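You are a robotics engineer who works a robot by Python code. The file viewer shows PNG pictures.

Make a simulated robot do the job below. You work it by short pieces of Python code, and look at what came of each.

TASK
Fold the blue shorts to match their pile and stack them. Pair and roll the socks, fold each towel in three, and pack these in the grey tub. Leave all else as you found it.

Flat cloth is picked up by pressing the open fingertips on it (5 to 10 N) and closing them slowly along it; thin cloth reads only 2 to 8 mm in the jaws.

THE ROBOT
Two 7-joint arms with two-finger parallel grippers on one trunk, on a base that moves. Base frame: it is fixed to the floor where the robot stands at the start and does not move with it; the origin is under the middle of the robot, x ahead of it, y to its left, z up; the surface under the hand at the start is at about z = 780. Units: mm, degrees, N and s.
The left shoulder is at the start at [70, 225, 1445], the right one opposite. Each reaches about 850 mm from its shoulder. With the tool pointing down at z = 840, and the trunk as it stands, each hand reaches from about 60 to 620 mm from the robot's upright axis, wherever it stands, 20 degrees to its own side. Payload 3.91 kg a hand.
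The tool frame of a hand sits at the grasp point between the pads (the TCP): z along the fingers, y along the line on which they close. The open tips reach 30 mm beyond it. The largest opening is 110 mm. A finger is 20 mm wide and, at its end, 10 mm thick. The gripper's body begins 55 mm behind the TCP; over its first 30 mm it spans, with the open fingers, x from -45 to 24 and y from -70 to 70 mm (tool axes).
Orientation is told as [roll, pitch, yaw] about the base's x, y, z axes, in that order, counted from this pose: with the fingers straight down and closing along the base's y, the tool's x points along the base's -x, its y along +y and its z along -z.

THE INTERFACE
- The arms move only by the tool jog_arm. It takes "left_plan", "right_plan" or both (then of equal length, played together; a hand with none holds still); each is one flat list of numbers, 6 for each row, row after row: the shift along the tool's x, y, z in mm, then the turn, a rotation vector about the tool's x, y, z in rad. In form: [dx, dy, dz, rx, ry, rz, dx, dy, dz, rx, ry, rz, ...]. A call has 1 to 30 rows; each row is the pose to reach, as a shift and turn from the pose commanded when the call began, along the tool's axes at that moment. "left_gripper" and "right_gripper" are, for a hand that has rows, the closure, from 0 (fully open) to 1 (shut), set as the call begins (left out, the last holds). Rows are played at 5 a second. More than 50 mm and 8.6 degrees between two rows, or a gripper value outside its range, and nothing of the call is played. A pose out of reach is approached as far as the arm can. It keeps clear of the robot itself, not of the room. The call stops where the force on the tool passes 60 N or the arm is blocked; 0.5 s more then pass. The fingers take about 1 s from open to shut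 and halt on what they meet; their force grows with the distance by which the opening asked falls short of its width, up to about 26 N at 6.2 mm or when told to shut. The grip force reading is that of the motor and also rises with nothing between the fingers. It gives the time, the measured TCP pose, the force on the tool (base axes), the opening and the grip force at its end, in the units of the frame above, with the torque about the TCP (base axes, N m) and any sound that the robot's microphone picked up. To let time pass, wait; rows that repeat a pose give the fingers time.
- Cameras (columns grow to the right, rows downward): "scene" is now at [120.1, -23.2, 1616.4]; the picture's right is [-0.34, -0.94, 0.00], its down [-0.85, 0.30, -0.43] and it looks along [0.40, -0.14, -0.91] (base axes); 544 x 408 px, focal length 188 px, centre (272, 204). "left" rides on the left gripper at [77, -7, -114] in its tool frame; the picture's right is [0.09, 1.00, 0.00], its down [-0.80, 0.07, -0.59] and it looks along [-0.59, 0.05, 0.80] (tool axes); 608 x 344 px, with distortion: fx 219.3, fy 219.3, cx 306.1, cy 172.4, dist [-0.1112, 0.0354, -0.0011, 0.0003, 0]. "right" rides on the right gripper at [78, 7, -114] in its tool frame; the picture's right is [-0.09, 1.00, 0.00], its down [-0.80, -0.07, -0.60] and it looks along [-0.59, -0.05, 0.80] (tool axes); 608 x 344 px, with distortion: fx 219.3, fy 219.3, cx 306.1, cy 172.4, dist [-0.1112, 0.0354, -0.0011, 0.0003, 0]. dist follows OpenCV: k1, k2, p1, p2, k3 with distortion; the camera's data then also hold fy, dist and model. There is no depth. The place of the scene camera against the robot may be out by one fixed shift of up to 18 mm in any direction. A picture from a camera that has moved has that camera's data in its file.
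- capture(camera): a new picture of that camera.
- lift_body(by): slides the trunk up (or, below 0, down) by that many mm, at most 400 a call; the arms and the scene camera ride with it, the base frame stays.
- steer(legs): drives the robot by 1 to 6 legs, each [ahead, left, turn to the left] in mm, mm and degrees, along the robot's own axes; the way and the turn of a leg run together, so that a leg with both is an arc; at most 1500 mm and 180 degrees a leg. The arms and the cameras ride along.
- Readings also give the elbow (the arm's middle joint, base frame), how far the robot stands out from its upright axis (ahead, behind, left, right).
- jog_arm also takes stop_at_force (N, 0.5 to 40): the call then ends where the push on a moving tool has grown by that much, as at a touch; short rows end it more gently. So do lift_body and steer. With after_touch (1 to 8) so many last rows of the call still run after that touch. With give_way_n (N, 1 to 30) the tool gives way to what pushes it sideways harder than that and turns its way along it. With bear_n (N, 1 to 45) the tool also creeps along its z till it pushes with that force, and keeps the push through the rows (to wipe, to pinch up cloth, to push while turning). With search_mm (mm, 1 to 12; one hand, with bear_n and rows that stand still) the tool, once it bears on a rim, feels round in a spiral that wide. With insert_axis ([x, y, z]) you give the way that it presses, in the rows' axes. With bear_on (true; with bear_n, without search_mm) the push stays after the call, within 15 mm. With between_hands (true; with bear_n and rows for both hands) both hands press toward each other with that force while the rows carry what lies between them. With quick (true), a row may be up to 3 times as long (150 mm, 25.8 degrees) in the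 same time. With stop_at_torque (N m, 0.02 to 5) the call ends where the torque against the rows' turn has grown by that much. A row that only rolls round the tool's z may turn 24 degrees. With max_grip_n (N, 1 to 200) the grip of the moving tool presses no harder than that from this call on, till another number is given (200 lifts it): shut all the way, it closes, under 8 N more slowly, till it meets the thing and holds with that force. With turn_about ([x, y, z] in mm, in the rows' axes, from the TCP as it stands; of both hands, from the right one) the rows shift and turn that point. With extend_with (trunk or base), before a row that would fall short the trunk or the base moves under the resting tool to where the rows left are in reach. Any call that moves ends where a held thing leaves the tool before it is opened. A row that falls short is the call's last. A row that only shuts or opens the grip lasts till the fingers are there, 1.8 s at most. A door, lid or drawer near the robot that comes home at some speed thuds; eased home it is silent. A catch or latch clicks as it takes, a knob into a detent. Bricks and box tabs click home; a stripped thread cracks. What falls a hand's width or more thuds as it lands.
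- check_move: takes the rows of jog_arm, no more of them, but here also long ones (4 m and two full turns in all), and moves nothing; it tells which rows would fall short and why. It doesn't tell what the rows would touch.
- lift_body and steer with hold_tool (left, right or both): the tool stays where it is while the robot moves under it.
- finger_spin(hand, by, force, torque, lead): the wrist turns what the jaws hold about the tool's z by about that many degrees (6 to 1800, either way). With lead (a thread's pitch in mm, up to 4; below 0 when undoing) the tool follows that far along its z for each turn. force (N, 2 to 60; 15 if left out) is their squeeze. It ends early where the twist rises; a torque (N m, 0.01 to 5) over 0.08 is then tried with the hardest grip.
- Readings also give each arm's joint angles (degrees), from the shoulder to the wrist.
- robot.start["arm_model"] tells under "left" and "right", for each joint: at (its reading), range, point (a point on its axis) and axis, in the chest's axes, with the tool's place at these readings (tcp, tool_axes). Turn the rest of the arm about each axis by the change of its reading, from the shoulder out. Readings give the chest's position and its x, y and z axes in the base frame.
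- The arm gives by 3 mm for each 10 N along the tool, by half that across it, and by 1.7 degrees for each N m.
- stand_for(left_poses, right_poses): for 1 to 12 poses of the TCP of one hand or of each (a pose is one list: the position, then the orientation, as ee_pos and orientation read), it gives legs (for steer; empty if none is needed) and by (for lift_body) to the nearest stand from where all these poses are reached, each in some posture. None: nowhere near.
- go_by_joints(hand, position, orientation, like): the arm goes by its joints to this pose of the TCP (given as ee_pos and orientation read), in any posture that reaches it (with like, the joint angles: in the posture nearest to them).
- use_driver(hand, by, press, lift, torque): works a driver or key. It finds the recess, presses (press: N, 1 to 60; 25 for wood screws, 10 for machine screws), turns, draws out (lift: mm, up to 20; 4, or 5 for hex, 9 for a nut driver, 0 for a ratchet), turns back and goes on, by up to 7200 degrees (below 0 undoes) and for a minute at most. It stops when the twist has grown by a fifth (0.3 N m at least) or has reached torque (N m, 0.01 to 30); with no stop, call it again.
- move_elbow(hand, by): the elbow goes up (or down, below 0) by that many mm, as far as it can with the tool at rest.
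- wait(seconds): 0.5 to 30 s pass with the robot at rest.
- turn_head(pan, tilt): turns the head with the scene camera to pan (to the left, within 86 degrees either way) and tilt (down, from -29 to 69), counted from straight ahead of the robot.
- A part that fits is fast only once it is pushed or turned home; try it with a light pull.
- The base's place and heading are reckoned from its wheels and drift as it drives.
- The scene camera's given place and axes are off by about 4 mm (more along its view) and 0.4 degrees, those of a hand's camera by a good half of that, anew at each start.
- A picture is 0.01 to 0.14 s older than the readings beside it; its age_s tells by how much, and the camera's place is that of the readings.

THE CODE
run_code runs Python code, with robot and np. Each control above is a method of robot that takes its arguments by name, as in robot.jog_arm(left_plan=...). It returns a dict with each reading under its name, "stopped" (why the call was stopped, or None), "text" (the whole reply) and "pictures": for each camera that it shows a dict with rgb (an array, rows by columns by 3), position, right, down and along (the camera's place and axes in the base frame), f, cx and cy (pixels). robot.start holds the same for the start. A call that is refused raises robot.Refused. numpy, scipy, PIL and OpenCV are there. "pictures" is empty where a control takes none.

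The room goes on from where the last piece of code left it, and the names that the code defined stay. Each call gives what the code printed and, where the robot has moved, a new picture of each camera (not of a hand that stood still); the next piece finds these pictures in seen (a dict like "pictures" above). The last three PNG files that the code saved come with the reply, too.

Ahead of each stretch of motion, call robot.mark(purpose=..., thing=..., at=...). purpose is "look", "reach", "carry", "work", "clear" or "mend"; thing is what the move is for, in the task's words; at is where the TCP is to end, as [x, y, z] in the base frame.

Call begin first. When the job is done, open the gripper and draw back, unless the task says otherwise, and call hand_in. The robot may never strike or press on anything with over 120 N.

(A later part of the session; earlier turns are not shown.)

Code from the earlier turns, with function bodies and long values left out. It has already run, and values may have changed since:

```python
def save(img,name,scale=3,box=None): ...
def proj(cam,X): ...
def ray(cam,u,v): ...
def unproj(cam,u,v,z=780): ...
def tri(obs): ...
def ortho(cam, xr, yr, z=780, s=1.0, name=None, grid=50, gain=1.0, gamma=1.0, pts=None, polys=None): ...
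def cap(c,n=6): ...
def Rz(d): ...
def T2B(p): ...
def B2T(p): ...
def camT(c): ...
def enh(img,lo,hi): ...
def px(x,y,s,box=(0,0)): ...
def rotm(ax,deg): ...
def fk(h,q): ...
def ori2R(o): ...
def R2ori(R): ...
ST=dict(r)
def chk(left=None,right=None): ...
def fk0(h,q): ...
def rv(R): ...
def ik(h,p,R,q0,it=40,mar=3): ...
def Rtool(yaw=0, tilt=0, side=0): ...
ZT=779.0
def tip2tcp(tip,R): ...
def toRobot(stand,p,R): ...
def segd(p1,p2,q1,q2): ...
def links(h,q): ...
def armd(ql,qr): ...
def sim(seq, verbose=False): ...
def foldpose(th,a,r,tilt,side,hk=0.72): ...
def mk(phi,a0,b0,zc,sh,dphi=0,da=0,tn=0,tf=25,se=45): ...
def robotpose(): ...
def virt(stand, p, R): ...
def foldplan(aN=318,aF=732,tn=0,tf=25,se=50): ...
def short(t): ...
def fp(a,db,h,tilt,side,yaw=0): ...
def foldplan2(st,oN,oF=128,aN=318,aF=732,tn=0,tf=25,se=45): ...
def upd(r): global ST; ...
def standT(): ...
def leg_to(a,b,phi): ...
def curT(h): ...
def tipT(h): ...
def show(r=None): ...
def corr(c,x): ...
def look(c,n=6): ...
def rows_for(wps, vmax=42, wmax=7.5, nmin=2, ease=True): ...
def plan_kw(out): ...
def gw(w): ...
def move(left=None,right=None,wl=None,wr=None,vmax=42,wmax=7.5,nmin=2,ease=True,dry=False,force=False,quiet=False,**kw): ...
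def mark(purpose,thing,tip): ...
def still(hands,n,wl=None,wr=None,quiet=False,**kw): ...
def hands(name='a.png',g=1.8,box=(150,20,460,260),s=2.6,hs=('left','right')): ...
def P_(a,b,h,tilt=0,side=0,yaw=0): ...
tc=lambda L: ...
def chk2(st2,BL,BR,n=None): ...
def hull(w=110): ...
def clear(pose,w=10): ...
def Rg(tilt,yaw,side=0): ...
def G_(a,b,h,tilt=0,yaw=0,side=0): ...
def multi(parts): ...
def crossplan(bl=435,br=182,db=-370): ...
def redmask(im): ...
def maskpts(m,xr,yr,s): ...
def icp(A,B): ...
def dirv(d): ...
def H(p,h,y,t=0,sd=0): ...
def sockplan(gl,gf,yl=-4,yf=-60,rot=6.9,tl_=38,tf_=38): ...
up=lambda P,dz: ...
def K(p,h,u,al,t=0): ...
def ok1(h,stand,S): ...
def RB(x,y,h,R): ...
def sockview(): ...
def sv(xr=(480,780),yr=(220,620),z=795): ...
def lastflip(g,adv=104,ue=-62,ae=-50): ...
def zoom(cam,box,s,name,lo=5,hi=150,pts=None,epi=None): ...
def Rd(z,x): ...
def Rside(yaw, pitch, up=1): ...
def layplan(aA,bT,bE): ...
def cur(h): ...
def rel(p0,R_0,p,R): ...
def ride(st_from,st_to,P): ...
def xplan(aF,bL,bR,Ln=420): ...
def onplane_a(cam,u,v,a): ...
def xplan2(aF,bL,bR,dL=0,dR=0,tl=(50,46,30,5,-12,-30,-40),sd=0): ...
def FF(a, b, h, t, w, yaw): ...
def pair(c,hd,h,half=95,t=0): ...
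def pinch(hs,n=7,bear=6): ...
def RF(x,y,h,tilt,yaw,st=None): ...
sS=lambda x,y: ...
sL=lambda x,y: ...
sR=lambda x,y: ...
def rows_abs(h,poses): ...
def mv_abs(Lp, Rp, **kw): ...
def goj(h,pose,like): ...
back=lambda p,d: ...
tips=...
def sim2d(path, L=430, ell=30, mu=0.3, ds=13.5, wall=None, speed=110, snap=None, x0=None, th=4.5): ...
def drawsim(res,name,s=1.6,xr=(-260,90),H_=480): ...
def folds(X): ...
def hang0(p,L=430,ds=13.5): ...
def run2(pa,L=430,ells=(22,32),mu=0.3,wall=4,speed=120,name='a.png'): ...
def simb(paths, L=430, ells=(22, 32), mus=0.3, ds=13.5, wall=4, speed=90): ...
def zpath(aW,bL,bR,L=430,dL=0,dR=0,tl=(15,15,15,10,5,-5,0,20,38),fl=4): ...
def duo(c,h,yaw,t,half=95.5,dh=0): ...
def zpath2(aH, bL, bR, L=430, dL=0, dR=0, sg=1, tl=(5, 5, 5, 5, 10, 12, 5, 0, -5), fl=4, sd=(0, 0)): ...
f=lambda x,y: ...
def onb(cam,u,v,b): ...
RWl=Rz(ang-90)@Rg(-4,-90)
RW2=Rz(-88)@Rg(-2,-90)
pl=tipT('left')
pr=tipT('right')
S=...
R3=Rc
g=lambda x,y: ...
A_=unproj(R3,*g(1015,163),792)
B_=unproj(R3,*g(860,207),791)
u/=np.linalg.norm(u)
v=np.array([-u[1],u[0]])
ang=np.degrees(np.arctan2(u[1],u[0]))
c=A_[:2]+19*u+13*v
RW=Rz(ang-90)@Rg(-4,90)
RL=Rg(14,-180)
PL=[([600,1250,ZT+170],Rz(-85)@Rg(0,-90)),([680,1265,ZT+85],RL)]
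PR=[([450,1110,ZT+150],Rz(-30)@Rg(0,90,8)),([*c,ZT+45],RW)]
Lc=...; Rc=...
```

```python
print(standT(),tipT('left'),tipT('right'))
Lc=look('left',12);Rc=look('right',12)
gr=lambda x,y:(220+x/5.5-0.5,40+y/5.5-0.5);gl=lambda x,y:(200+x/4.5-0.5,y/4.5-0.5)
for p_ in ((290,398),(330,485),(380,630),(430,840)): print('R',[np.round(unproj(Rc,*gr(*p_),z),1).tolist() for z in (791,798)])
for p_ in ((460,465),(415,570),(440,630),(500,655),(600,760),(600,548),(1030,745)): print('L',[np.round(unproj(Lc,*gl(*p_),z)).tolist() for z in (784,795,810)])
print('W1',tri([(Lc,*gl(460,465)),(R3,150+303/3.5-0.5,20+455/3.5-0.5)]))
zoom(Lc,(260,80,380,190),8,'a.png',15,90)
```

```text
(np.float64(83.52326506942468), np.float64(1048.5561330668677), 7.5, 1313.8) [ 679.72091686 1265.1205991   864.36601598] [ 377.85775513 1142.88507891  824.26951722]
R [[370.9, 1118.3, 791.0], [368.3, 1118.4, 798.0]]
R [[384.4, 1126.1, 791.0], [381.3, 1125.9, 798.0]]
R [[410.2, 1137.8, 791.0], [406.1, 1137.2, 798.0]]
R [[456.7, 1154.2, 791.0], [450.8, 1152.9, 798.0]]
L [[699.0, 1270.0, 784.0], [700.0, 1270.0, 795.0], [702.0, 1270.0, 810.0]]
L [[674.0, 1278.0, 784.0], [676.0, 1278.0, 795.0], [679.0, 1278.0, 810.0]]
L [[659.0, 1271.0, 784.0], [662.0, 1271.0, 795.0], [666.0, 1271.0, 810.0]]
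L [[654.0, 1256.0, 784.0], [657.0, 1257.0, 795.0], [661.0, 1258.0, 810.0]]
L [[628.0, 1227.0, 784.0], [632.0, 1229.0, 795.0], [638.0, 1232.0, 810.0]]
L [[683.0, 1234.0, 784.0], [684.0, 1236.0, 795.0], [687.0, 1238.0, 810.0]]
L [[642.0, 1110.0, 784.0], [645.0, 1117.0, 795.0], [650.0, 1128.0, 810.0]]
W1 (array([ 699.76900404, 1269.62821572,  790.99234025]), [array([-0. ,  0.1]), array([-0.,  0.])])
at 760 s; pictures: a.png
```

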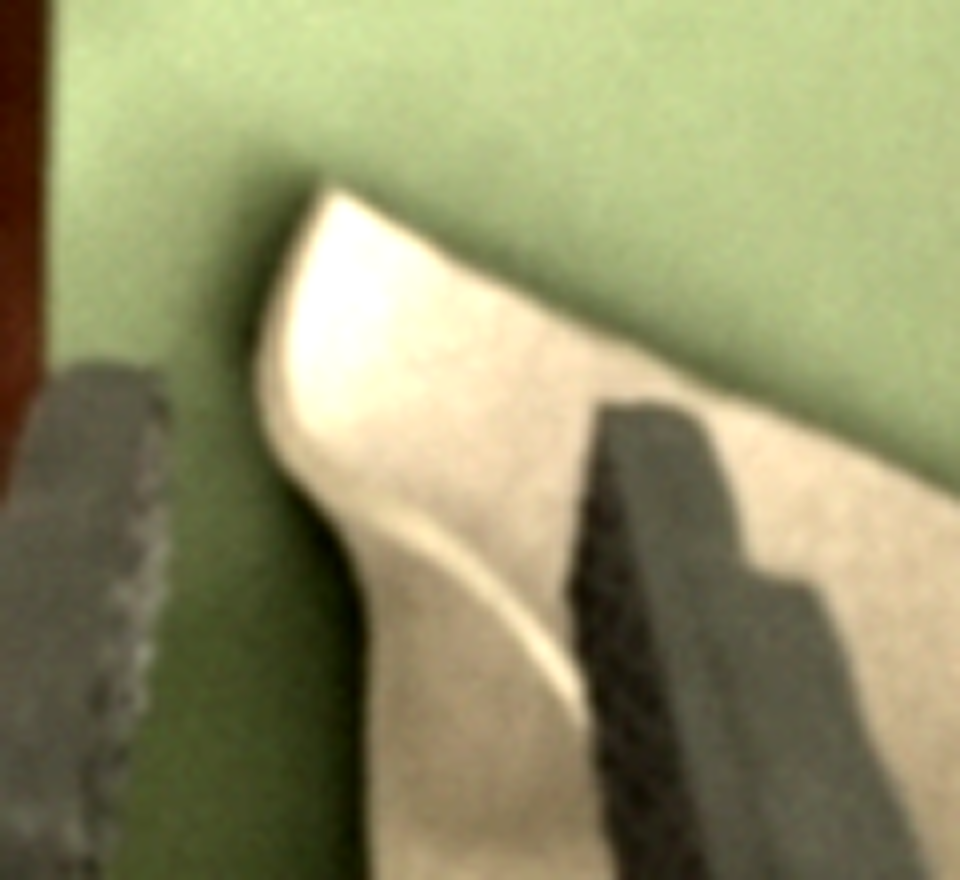

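```python
RW=Rz(-65)@Rg(-4,90);cR=np.array([382.8,1139.5])
RL=Rz(-15)@Rg(8,-180,-3);cL=np.array([680,1261.])
print(RL[:,1],RW[:,1])
PL=[([*cL,ZT+40],RL),([*cL,ZT+10],RL)];PR=[([*cR,ZT+32],RW),([*cR,ZT+13],RW)]
if move(left=PL,right=PR,dry=True):
    mark('reach','white towel',PL[-1][0])
    move(left=PL,right=PR,vmax=16,quiet=True)
    still(['left','right'],4,bear_n=5,quiet=True)
    still(['left','right'],7,wl=0,wr=0,bear_n=5,max_grip_n=200)
    hands('a.png',2.2)
```

```text
[-0.26549991 -0.96271688  0.05182663] [-0.42158878  0.90410007  0.06975647]
rows 4 every row is in reach
t 765.5 stand [  83.5 1048.6    7.5 1313.8]
 left tip [ 682.7 1260.3  785. ] ori [  3.3   8.2 164.8] F [-1.   1.8  5.1] w 5.9 gf 25.9 q [  76    8 -127   41  -43   18  -66]
 right tip [ 382.5 1140.2  794.7] ori [ 4.7  0.  24.8] F [0.6 0.4 5.3] w 6.2 gf 19.2 q [  65    7 -108   91  -65  -23  154]
 left joints allow a turn about the tool's z of: [120.0, -360.0] | right joints allow a turn about the tool's z of: [30.0, -350.0] | stops so far: 1
at 766 s; pictures: scene, right, left, a.png
```

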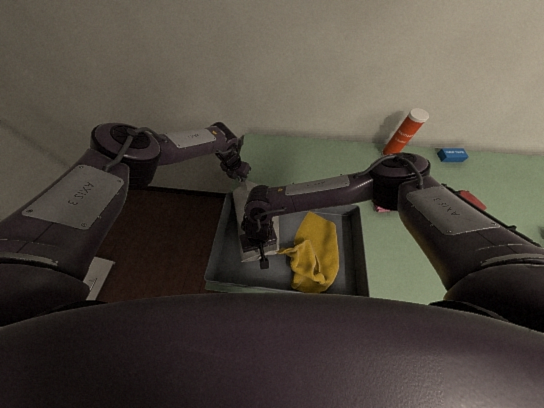

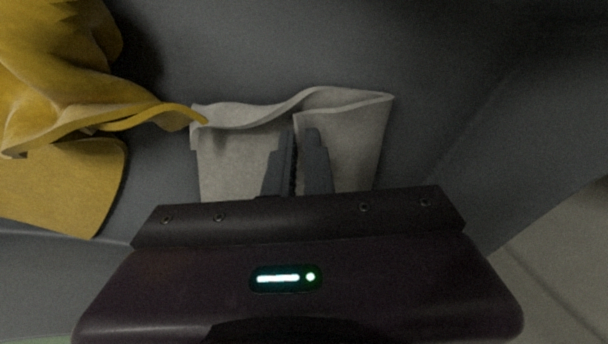

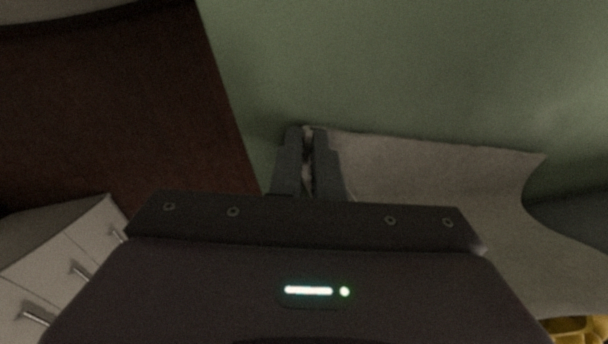

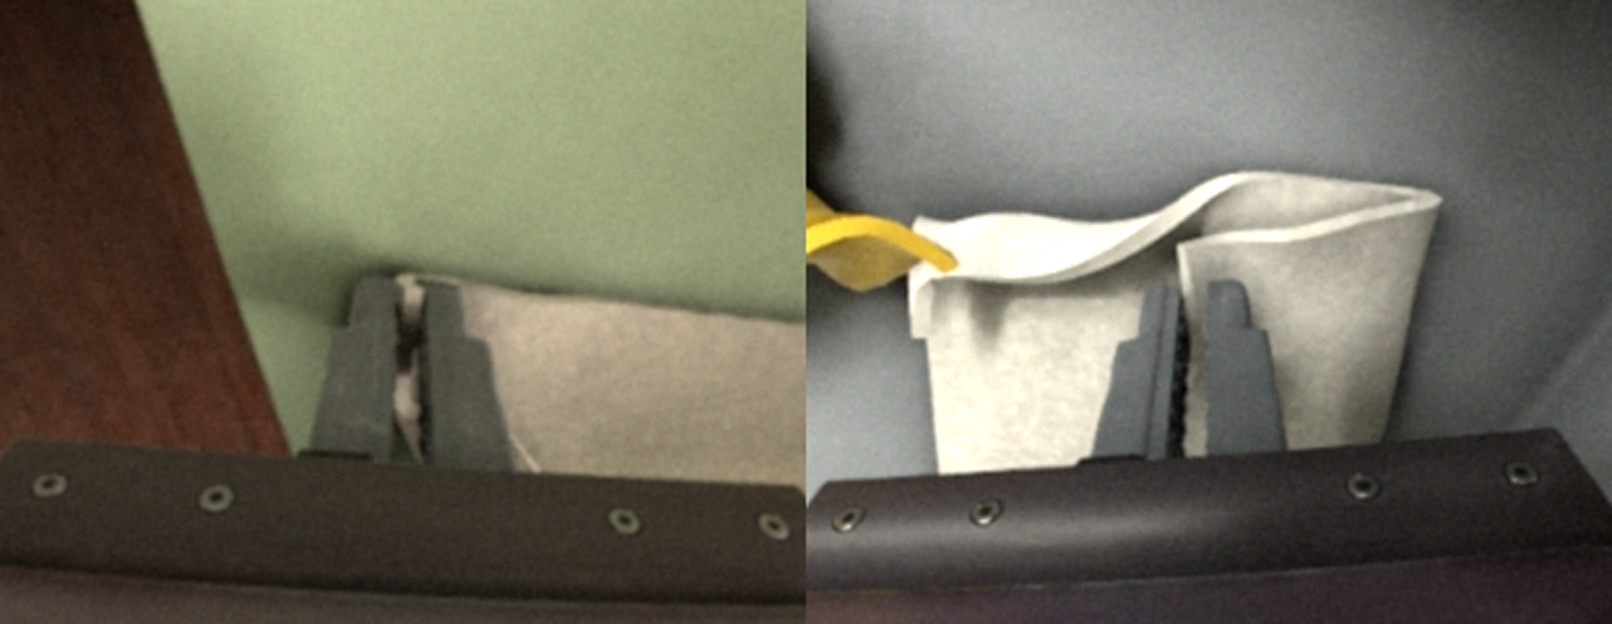

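```python
mark('mend','white towel',[382,1140,ZT+135])
r=upd(robot.lift_body(by=120));show(r)
Lc=look('left',8);Rc=look('right',8)
zoom(Rc,(100,0,500,230),3,'a.png',15,140)
zoom(Lc,(200,40,608,300),2.6,'b.png',10,110)
```

```text
t 767.5 stand [  83.5 1048.6    7.5 1433.1]
 left tip [ 682.5 1259.4  900.8] ori [  3.2   8.1 164.8] F [-1.4 -0.9 -2.4] w 3.3 gf 25.9 q [  76    8 -127   42  -43   17  -66]
 right tip [ 383.7 1139.5  912.1] ori [ 4.5  0.2 24.8] F [ 1.5  1.4 -0.8] w 3.1 gf 11.2 q [  65    7 -108   91  -65  -23  154]
 stops so far: 1
at 768 s; pictures: scene, right, left, a.png, b.png
```

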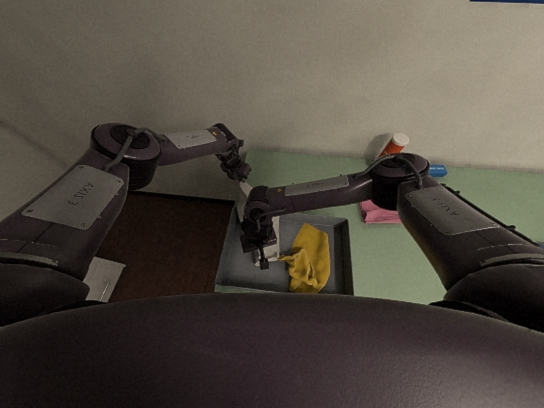

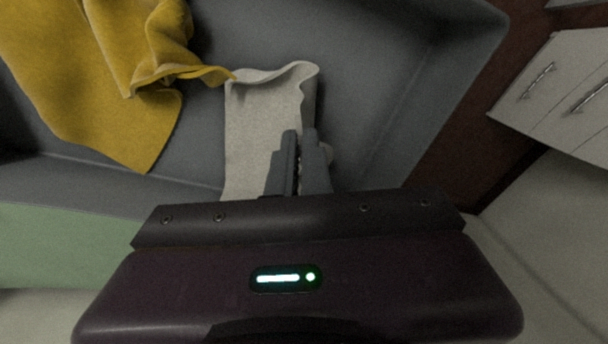

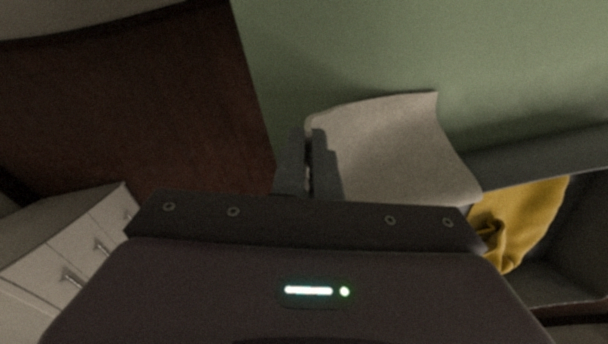

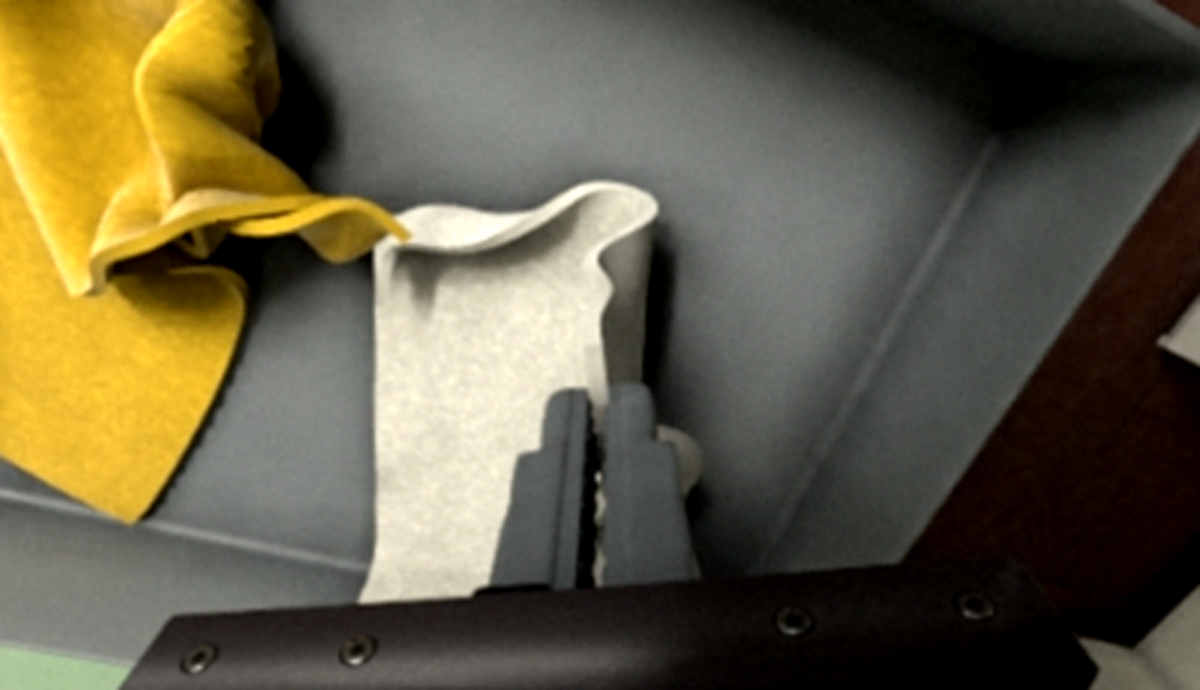

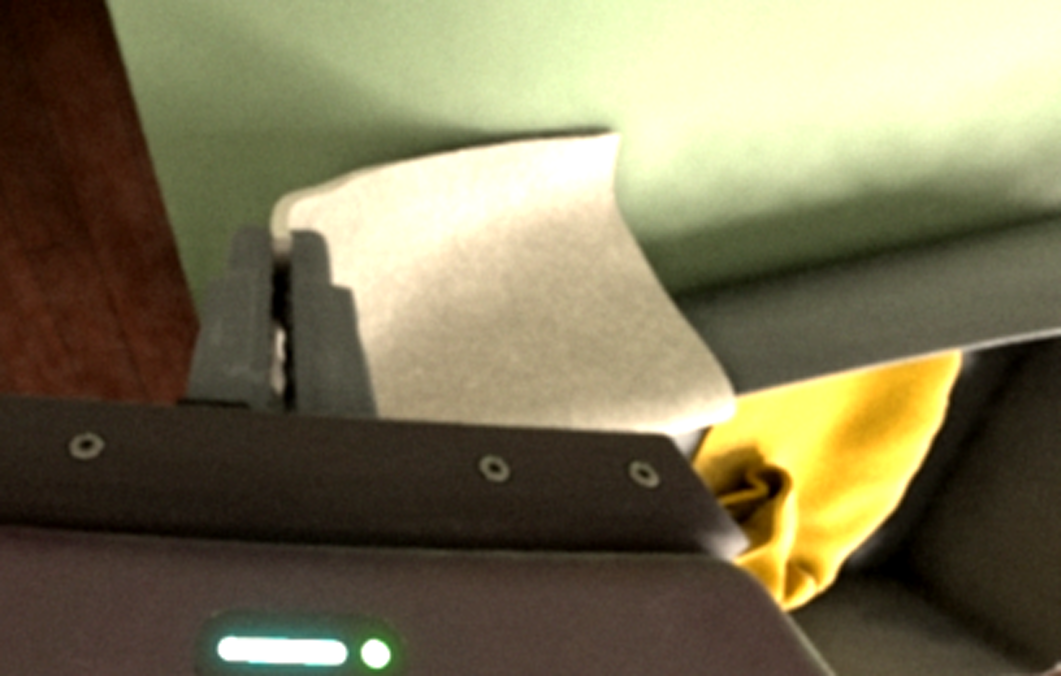

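```python
RL2=Rz(-3)@Rg(16,-180);RW2=Rz(-75)@Rg(0,90)
PL=[([695,1200,ZT+200],Rz(-8)@Rg(12,-180)),([700,1090,ZT+255],RL2)]
PR=[([345,1115,ZT+195],RW),([312,1060,ZT+240],RW2)]
if move(left=PL,right=PR,dry=True):
    mark('mend','white towel',PR[-1][0])
    move(left=PL,right=PR,vmax=18,stop_at_force=8)
    Lc=look('left',8);Rc=look('right',8);S=look('scene',6)
    zoom(Rc,(100,0,500,230),3,'a.png',15,140)
    zoom(Lc,(100,40,508,270),2.6,'b.png',10,110)
    zoom(S,(170,130,390,300),5,'c.png',10,150)
```

```text
rows 7 right hand would fall short: row 5, 6, 7 (row 5: joint 5, 7 at its end (1 is at the shoulder); short by 17.0 mm and 2.0 degrees; another posture of the arm reaches the last pose; with extend_with the robot looks for a place from which the rows are in reach)
at 768 s; pictures: scene
```

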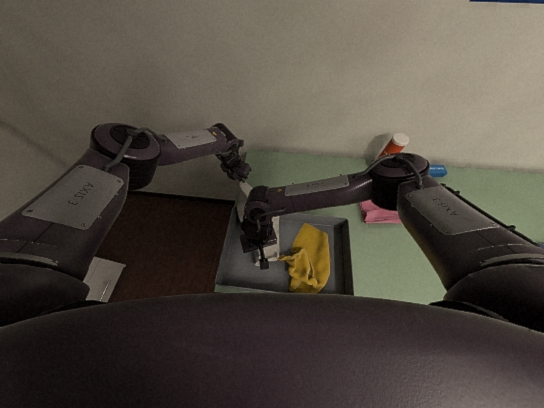

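```python
RW2=Rz(-58)@Rg(0,90)
PR=[([345,1120,ZT+195],Rz(-60)@Rg(-2,90)),([312,1070,ZT+240],RW2)]
if move(left=PL,right=PR,dry=True):
    mark('mend','white towel',PR[-1][0])
    move(left=PL,right=PR,vmax=18,stop_at_force=8)
    Lc=look('left',8);Rc=look('right',8);S=look('scene',6)
    zoom(Rc,(100,0,500,230),3,'a.png',15,140)
    zoom(Lc,(100,40,508,270),2.6,'b.png',10,110)
    zoom(S,(170,130,390,300),5,'c.png',10,150)
```

```text
rows 7 right hand would fall short: row 6, 7 (row 6: joint 5, 7 at its end (1 is at the shoulder); short by 12.0 mm and 1.0 degrees; another posture of the arm reaches the last pose; with extend_with the robot looks for a place from which the rows are in reach)
at 768 s; pictures: scene
```

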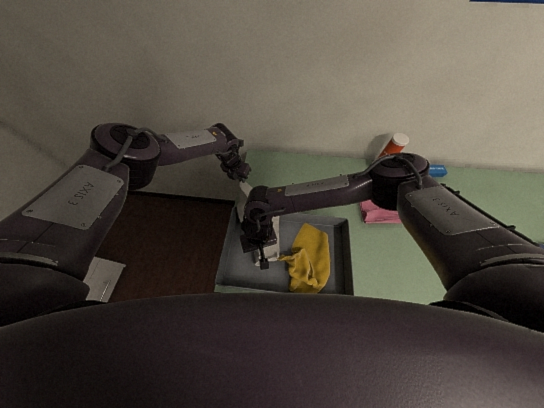

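```python
def Rq(yaw,tilt,side): return rotm([0,1,0],-tilt)@rotm([1,0,0],side)@Rz(yaw)@Rg(0,90)
for yaw_,t,sd in ((-65,0,20),(-65,-15,15),(-50,0,15),(-45,0,0),(-70,-10,25)):
    PR=[([345,1120,ZT+195],Rq(-62,t/2,sd/2)),([312,1070,ZT+240],Rq(yaw_,t,sd))]
    print(yaw_,t,sd,ok1('right',standT(),PR))
```

```text
-65 0 20 ok
-65 -15 15 ok
-50 0 15 ok
-45 0 0 ok
-70 -10 25 ok
at 768 s; pictures: scene
```

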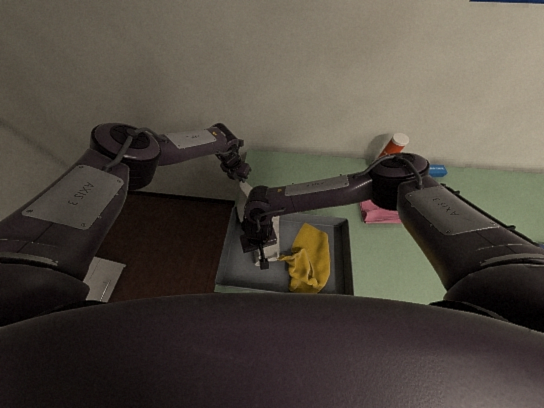

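```python
PR=[([345,1120,ZT+195],Rq(-62,0,9)),([312,1070,ZT+240],Rq(-62,0,18))]
if move(left=PL,right=PR,dry=True):
    mark('mend','white towel',PR[-1][0])
    move(left=PL,right=PR,vmax=18,stop_at_force=8)
    Lc=look('left',8);Rc=look('right',8);S=look('scene',6)
    zoom(Rc,(100,0,500,230),3,'a.png',15,140)
    zoom(Lc,(100,40,508,270),2.6,'b.png',10,110)
    zoom(S,(170,130,390,300),5,'c.png',10,150)
```

```text
rows 7 every row is in reach
t 777.9 stand [  83.5 1048.6    7.5 1434.6]
 left tip [ 699.2 1088.6 1034.3] ori [ -0.4  15.9 177.1] F [ 1.3  0.5 -1.5] w 3.3 gf 26.0 q [  88   -4 -114   54  -59   -1  -39]
 right tip [ 310.6 1069.6 1018.8] ori [16.  -8.4 26.8] F [ 2.1 -0.4 -1.3] w 3.1 gf 11.3 q [  69   33 -106  133  -60  -36  157]
 left joints allow a turn about the tool's z of: [160.0, -320.0] | right joints allow a turn about the tool's z of: [20.0, -350.0] | stops so far: 1
at 778 s; pictures: scene, right, left, a.png, b.png, c.png
```

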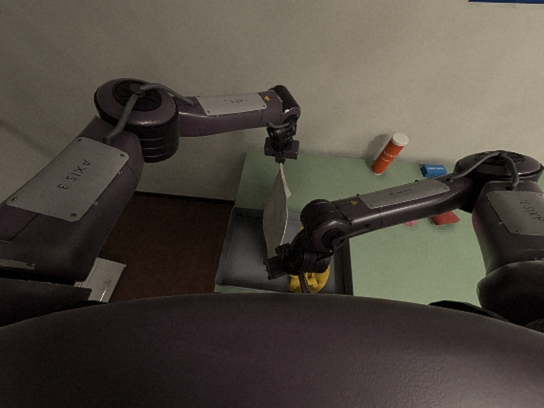

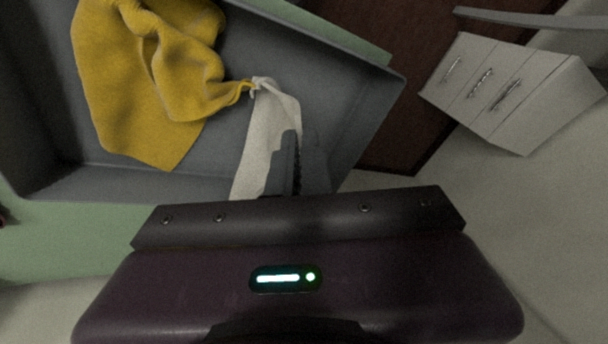

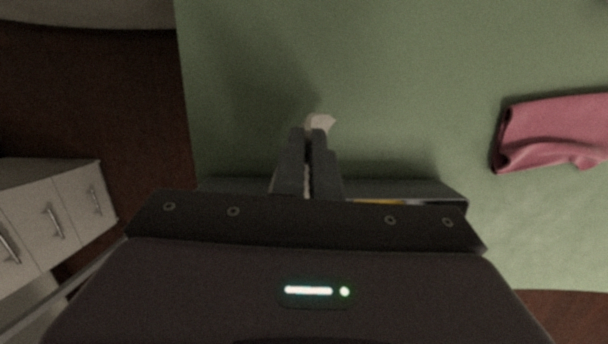

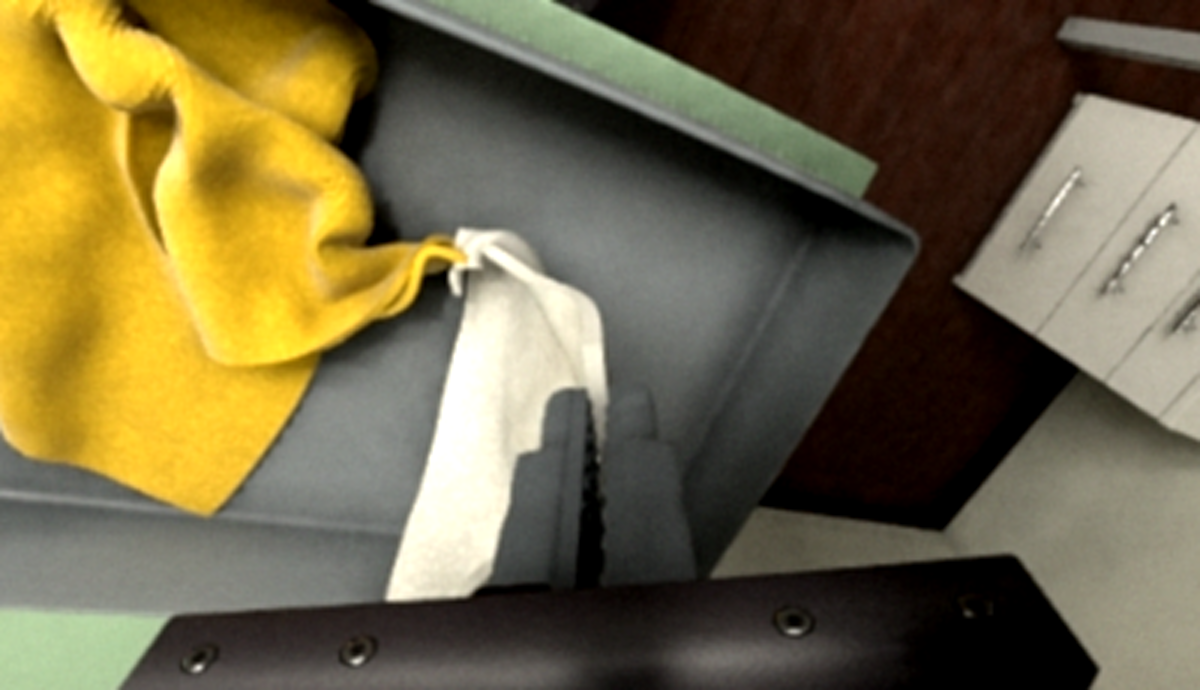

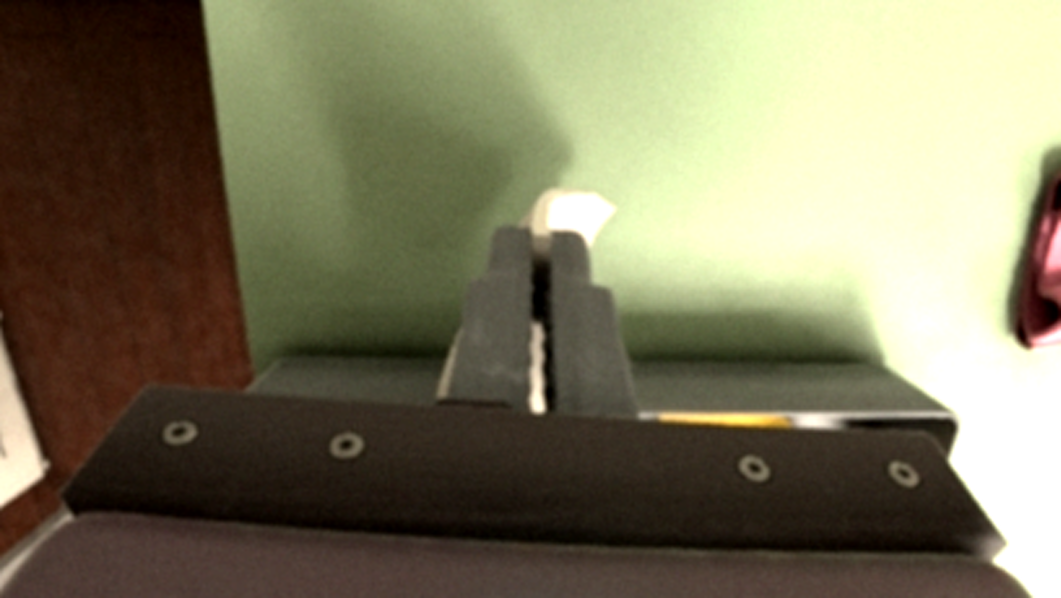

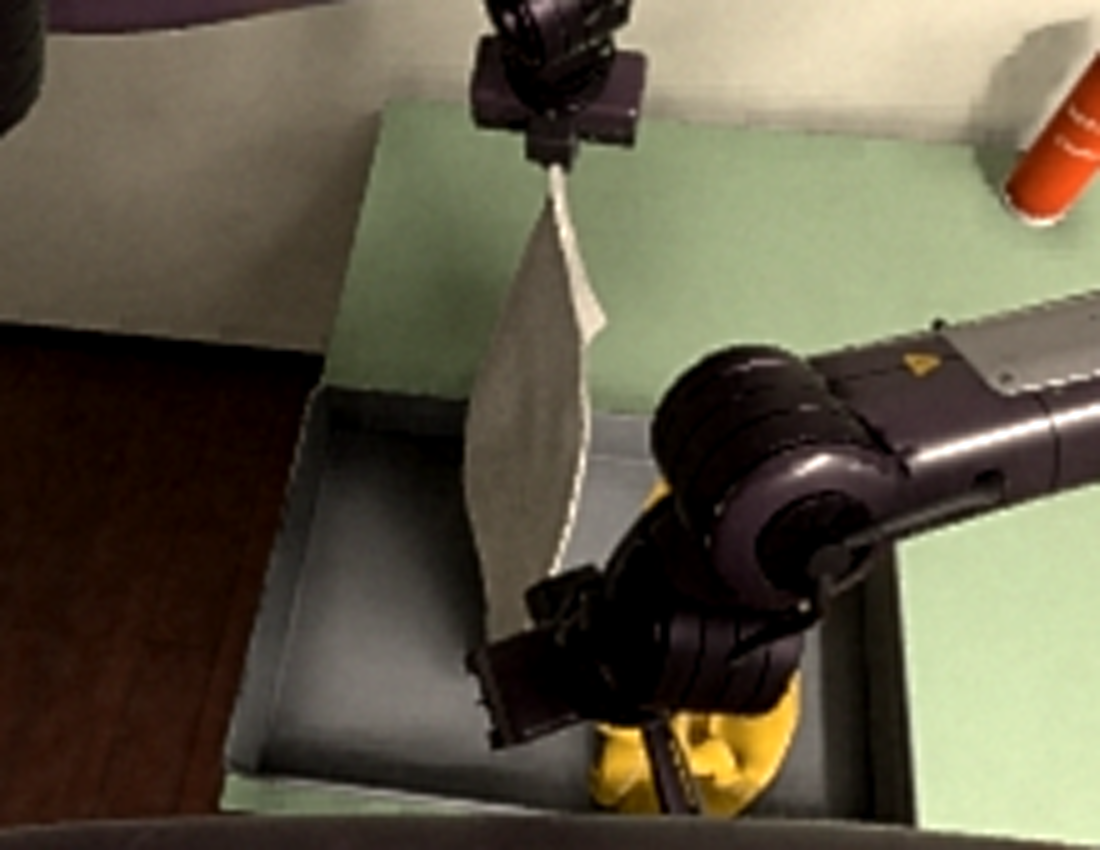

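```python
print(standT(), tipT('left'), tipT('right'))
```

```text
(np.float64(83.52326506942468), np.float64(1048.5561330668677), 7.5, 1434.6) [ 699.16596496 1088.64193573 1034.34846382] [ 310.55956844 1069.62966832 1018.77151198]
at 778 s; pictures: none, as the robot has not moved
```

```python
cs=look('scene',6)
zoom(cs,(100,40,444,340),3.2,'a.png',5,230)
hands('b.png',1.5,(0,0,608,344),1.3)
```

```text
at 778 s; pictures: a.png, b.png
```

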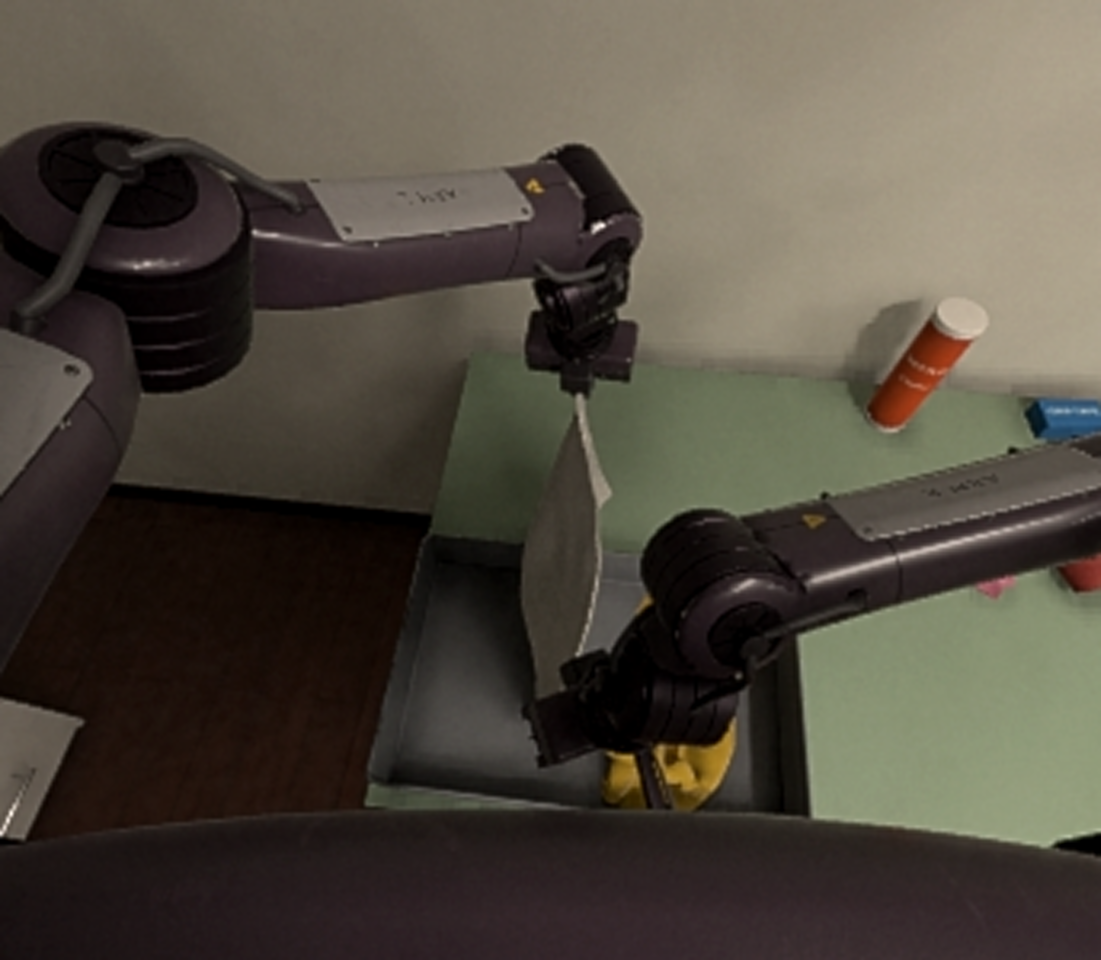

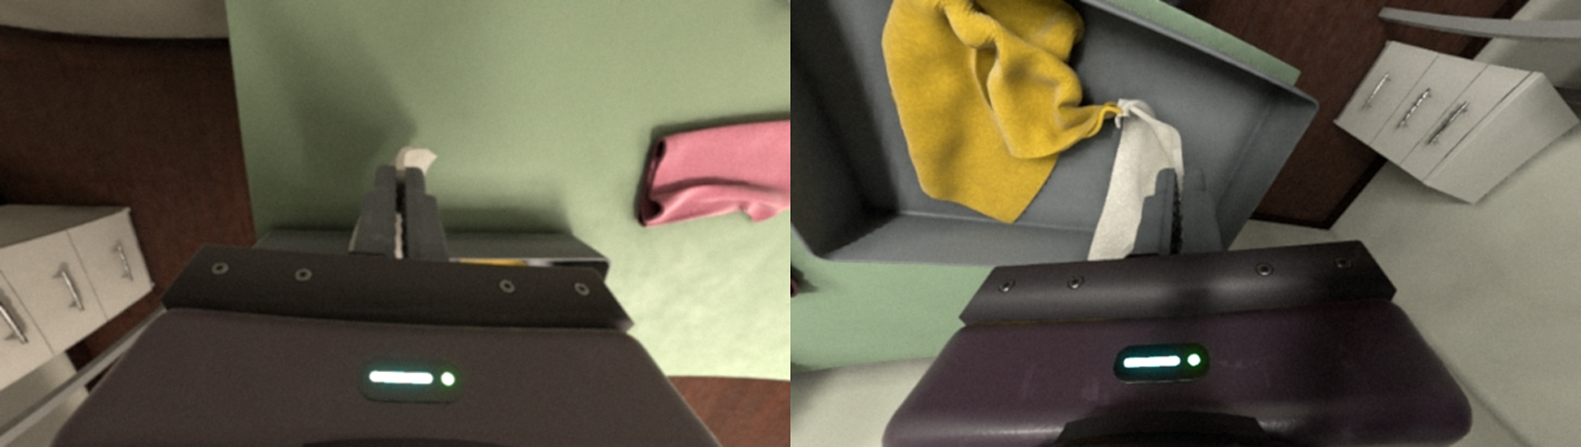

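```python
cr=look('right',8)
zoom(cr,(50,0,310,190),4.5,'a.png',5,200)
ortho(cr,(240,600),(780,1140),795,2.6,'b.png',50,1.4)
st=standT()[:3]
RL=lambda t,s: Rz(-3)@Rg(t,-180,s)
print(move(left=[([705,1050,1100],RL(16,0)),([712,990,1140],RL(16,0))],right=[([308,1040,1090],Rq(-62,0,18)),([302,985,1128],Rq(-60,0,10))],dry=True))
```

```text
rows 5 left hand would fall short: row 5 (row 5: the arm would meet the robot's body; short by 11.0 mm and 0.0 degrees; no clear posture reaches the last pose from here; it does with the base 100.0 mm ahead and 0.0 to the left; it does with the tool turned by [-5.0, -14.0, 0.0] degrees about the base axes; with extend_with the robot looks for a place from which the rows are in reach)
right hand would fall short: row 3, 4, 5 (row 3: joint 4, 5 at its end (1 is at the shoulder); short by 18.0 mm and 0.0 degrees; the last pose is in reach with the trunk moved by -300.0 mm; with extend_with the robot looks for a place from which the rows are in reach)
False
at 778 s; pictures: scene, a.png, b.png
```

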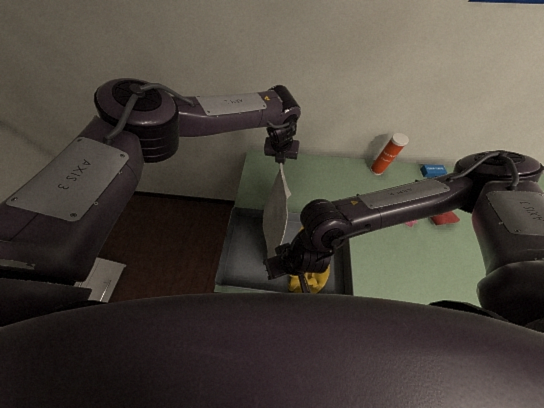

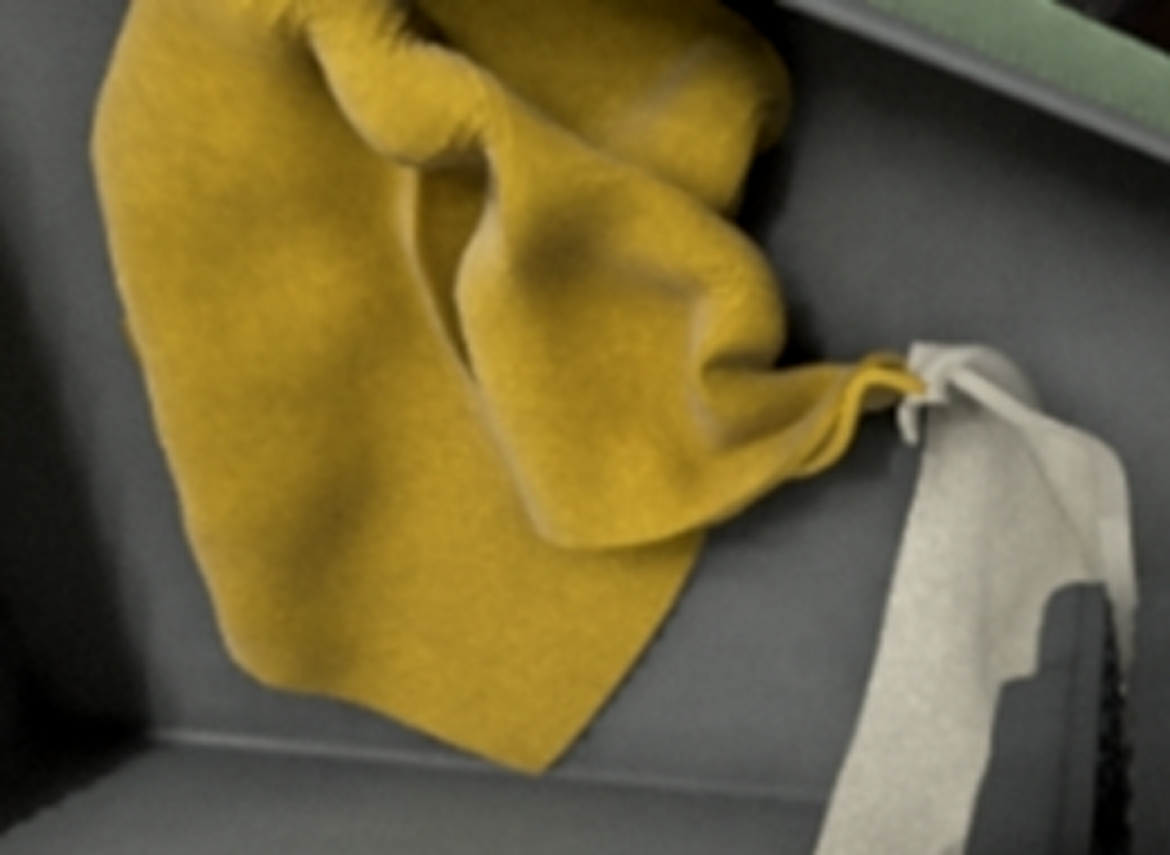

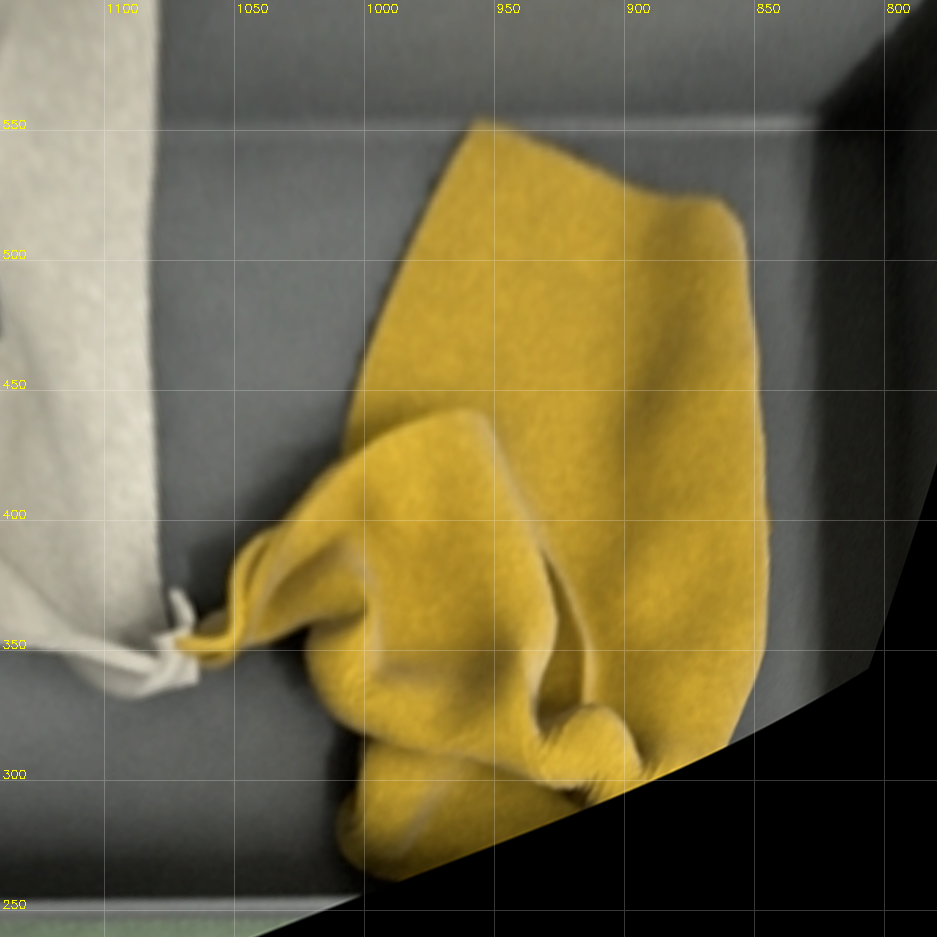

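```python
print({k:v for k,v in ST.items() if 'trunk' in k})
st=standT()
import itertools
for (a,b,h) in [(305,990,310),(305,990,340),(320,990,330),(330,990,340),(305,1010,320)]:
    res=[]
    for yaw,t,s in [(-62,0,18),(-62,-10,18),(-62,-15,25),(-62,0,30),(-62,-20,10),(-62,10,30),(-62,0,40)]:
        R=Rq(yaw,t,s)
        P=[([ (310.6+a)/2,(1070+b)/2,ZT+(240+h)/2],Rq(-62,t/2,(18+s)/2)),([a,b,ZT+h],R)]
        res.append(ok1('right',st,P))
    print((a,b,h),res)
for (a,b,h) in [(712,990,340),(712,1000,320),(725,1000,340),(735,1000,340),(712,1020,340)]:
    res=[]
    for t,s in [(16,0),(25,0),(35,0),(25,-15),(35,-15),(16,-15)]:
        P=[([(699+a)/2,(1089+b)/2,ZT+(255+h)/2],RL((16+t)/2,s/2)),([a,b,ZT+h],RL(t,s))]
        res.append(ok1('left',st,P))
    print((a,b,h),res)
```

```text
{'trunk travel left (down, up)': [-929.0, 11.0]}
(305, 990, 310) ['r2:36', 'r2:7', 'ok', 'r2:52', 'ok', 'r1:6', 'r2:54']
(305, 990, 340) ['r2:60', 'r2:41', 'r2:32', 'r1:8', 'ok', 'r1:15', 'r1:10']
(320, 990, 330) ['r2:46', 'r2:21', 'ok', 'r2:59', 'ok', 'r1:9', 'r1:4']
(330, 990, 340) ['r2:48', 'ok', 'ok', 'r2:63', 'ok', 'r1:10', 'r2:56']
(305, 1010, 320) ['r2:31', 'r2:16', 'ok', 'r2:46', 'ok', 'r1:3', 'r2:50']
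(712, 990, 340) ['r2:15', 'ok', 'ok', 'ok', 'ok', 'ok']
(712, 1000, 320) ['ok', 'ok', 'ok', 'ok', 'ok', 'ok']
(725, 1000, 340) ['r2:21', 'ok', 'ok', 'ok', 'ok', 'ok']
(735, 1000, 340) ['r2:32', 'ok', 'ok', 'ok', 'ok', 'ok']
(712, 1020, 340) ['ok', 'ok', 'ok', 'ok', 'ok', 'ok']
at 778 s; pictures: scene
```

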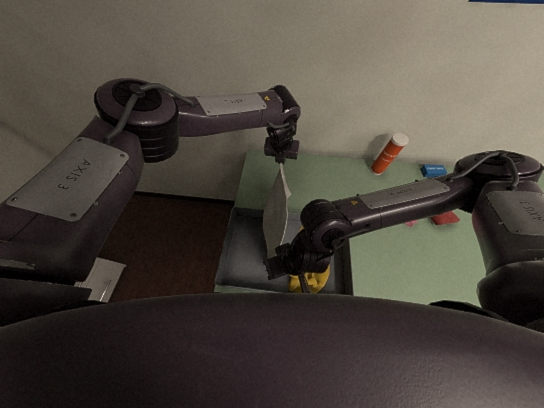

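```python
mark('carry','white towel',[318,990,ZT+338])
r=move(left=[([712,1070,ZT+315],RL(21,0)),([728,992,ZT+348],RL(25,0))],right=[([314,1058,ZT+303],Rq(-62,-11,14)),([318,990,ZT+338],Rq(-62,-19,10))],vmax=28)
cs=look('scene',6)
zoom(cs,(130,60,444,320),3.4,'a.png',5,230)
hands('b.png',1.5,(0,0,608,344),1.3)
```

```text
t 780.2 stand [  83.5 1048.6    7.5 1432.6]
 left tip [ 727.8  992.6 1127.5] ori [  0.4  25.2 177.3] F [-0.4 -0.1  0.4] w 3.3 gf 26.4 q [  95  -16 -110   46  -63   -3  -34]
 right tip [ 318.3  990.2 1117.4] ori [17.5 11.7 28.4] F [ 2.9  0.2 -0.9] w 3.1 gf 11.0 q [ 87  48 -96 139 -73   9 162]
 left joints allow a turn about the tool's z of: [60.0, -280.0] | right joints allow a turn about the tool's z of: [10.0, -340.0] | stops so far: 1
at 784 s; pictures: scene, right, left, a.png, b.png
```

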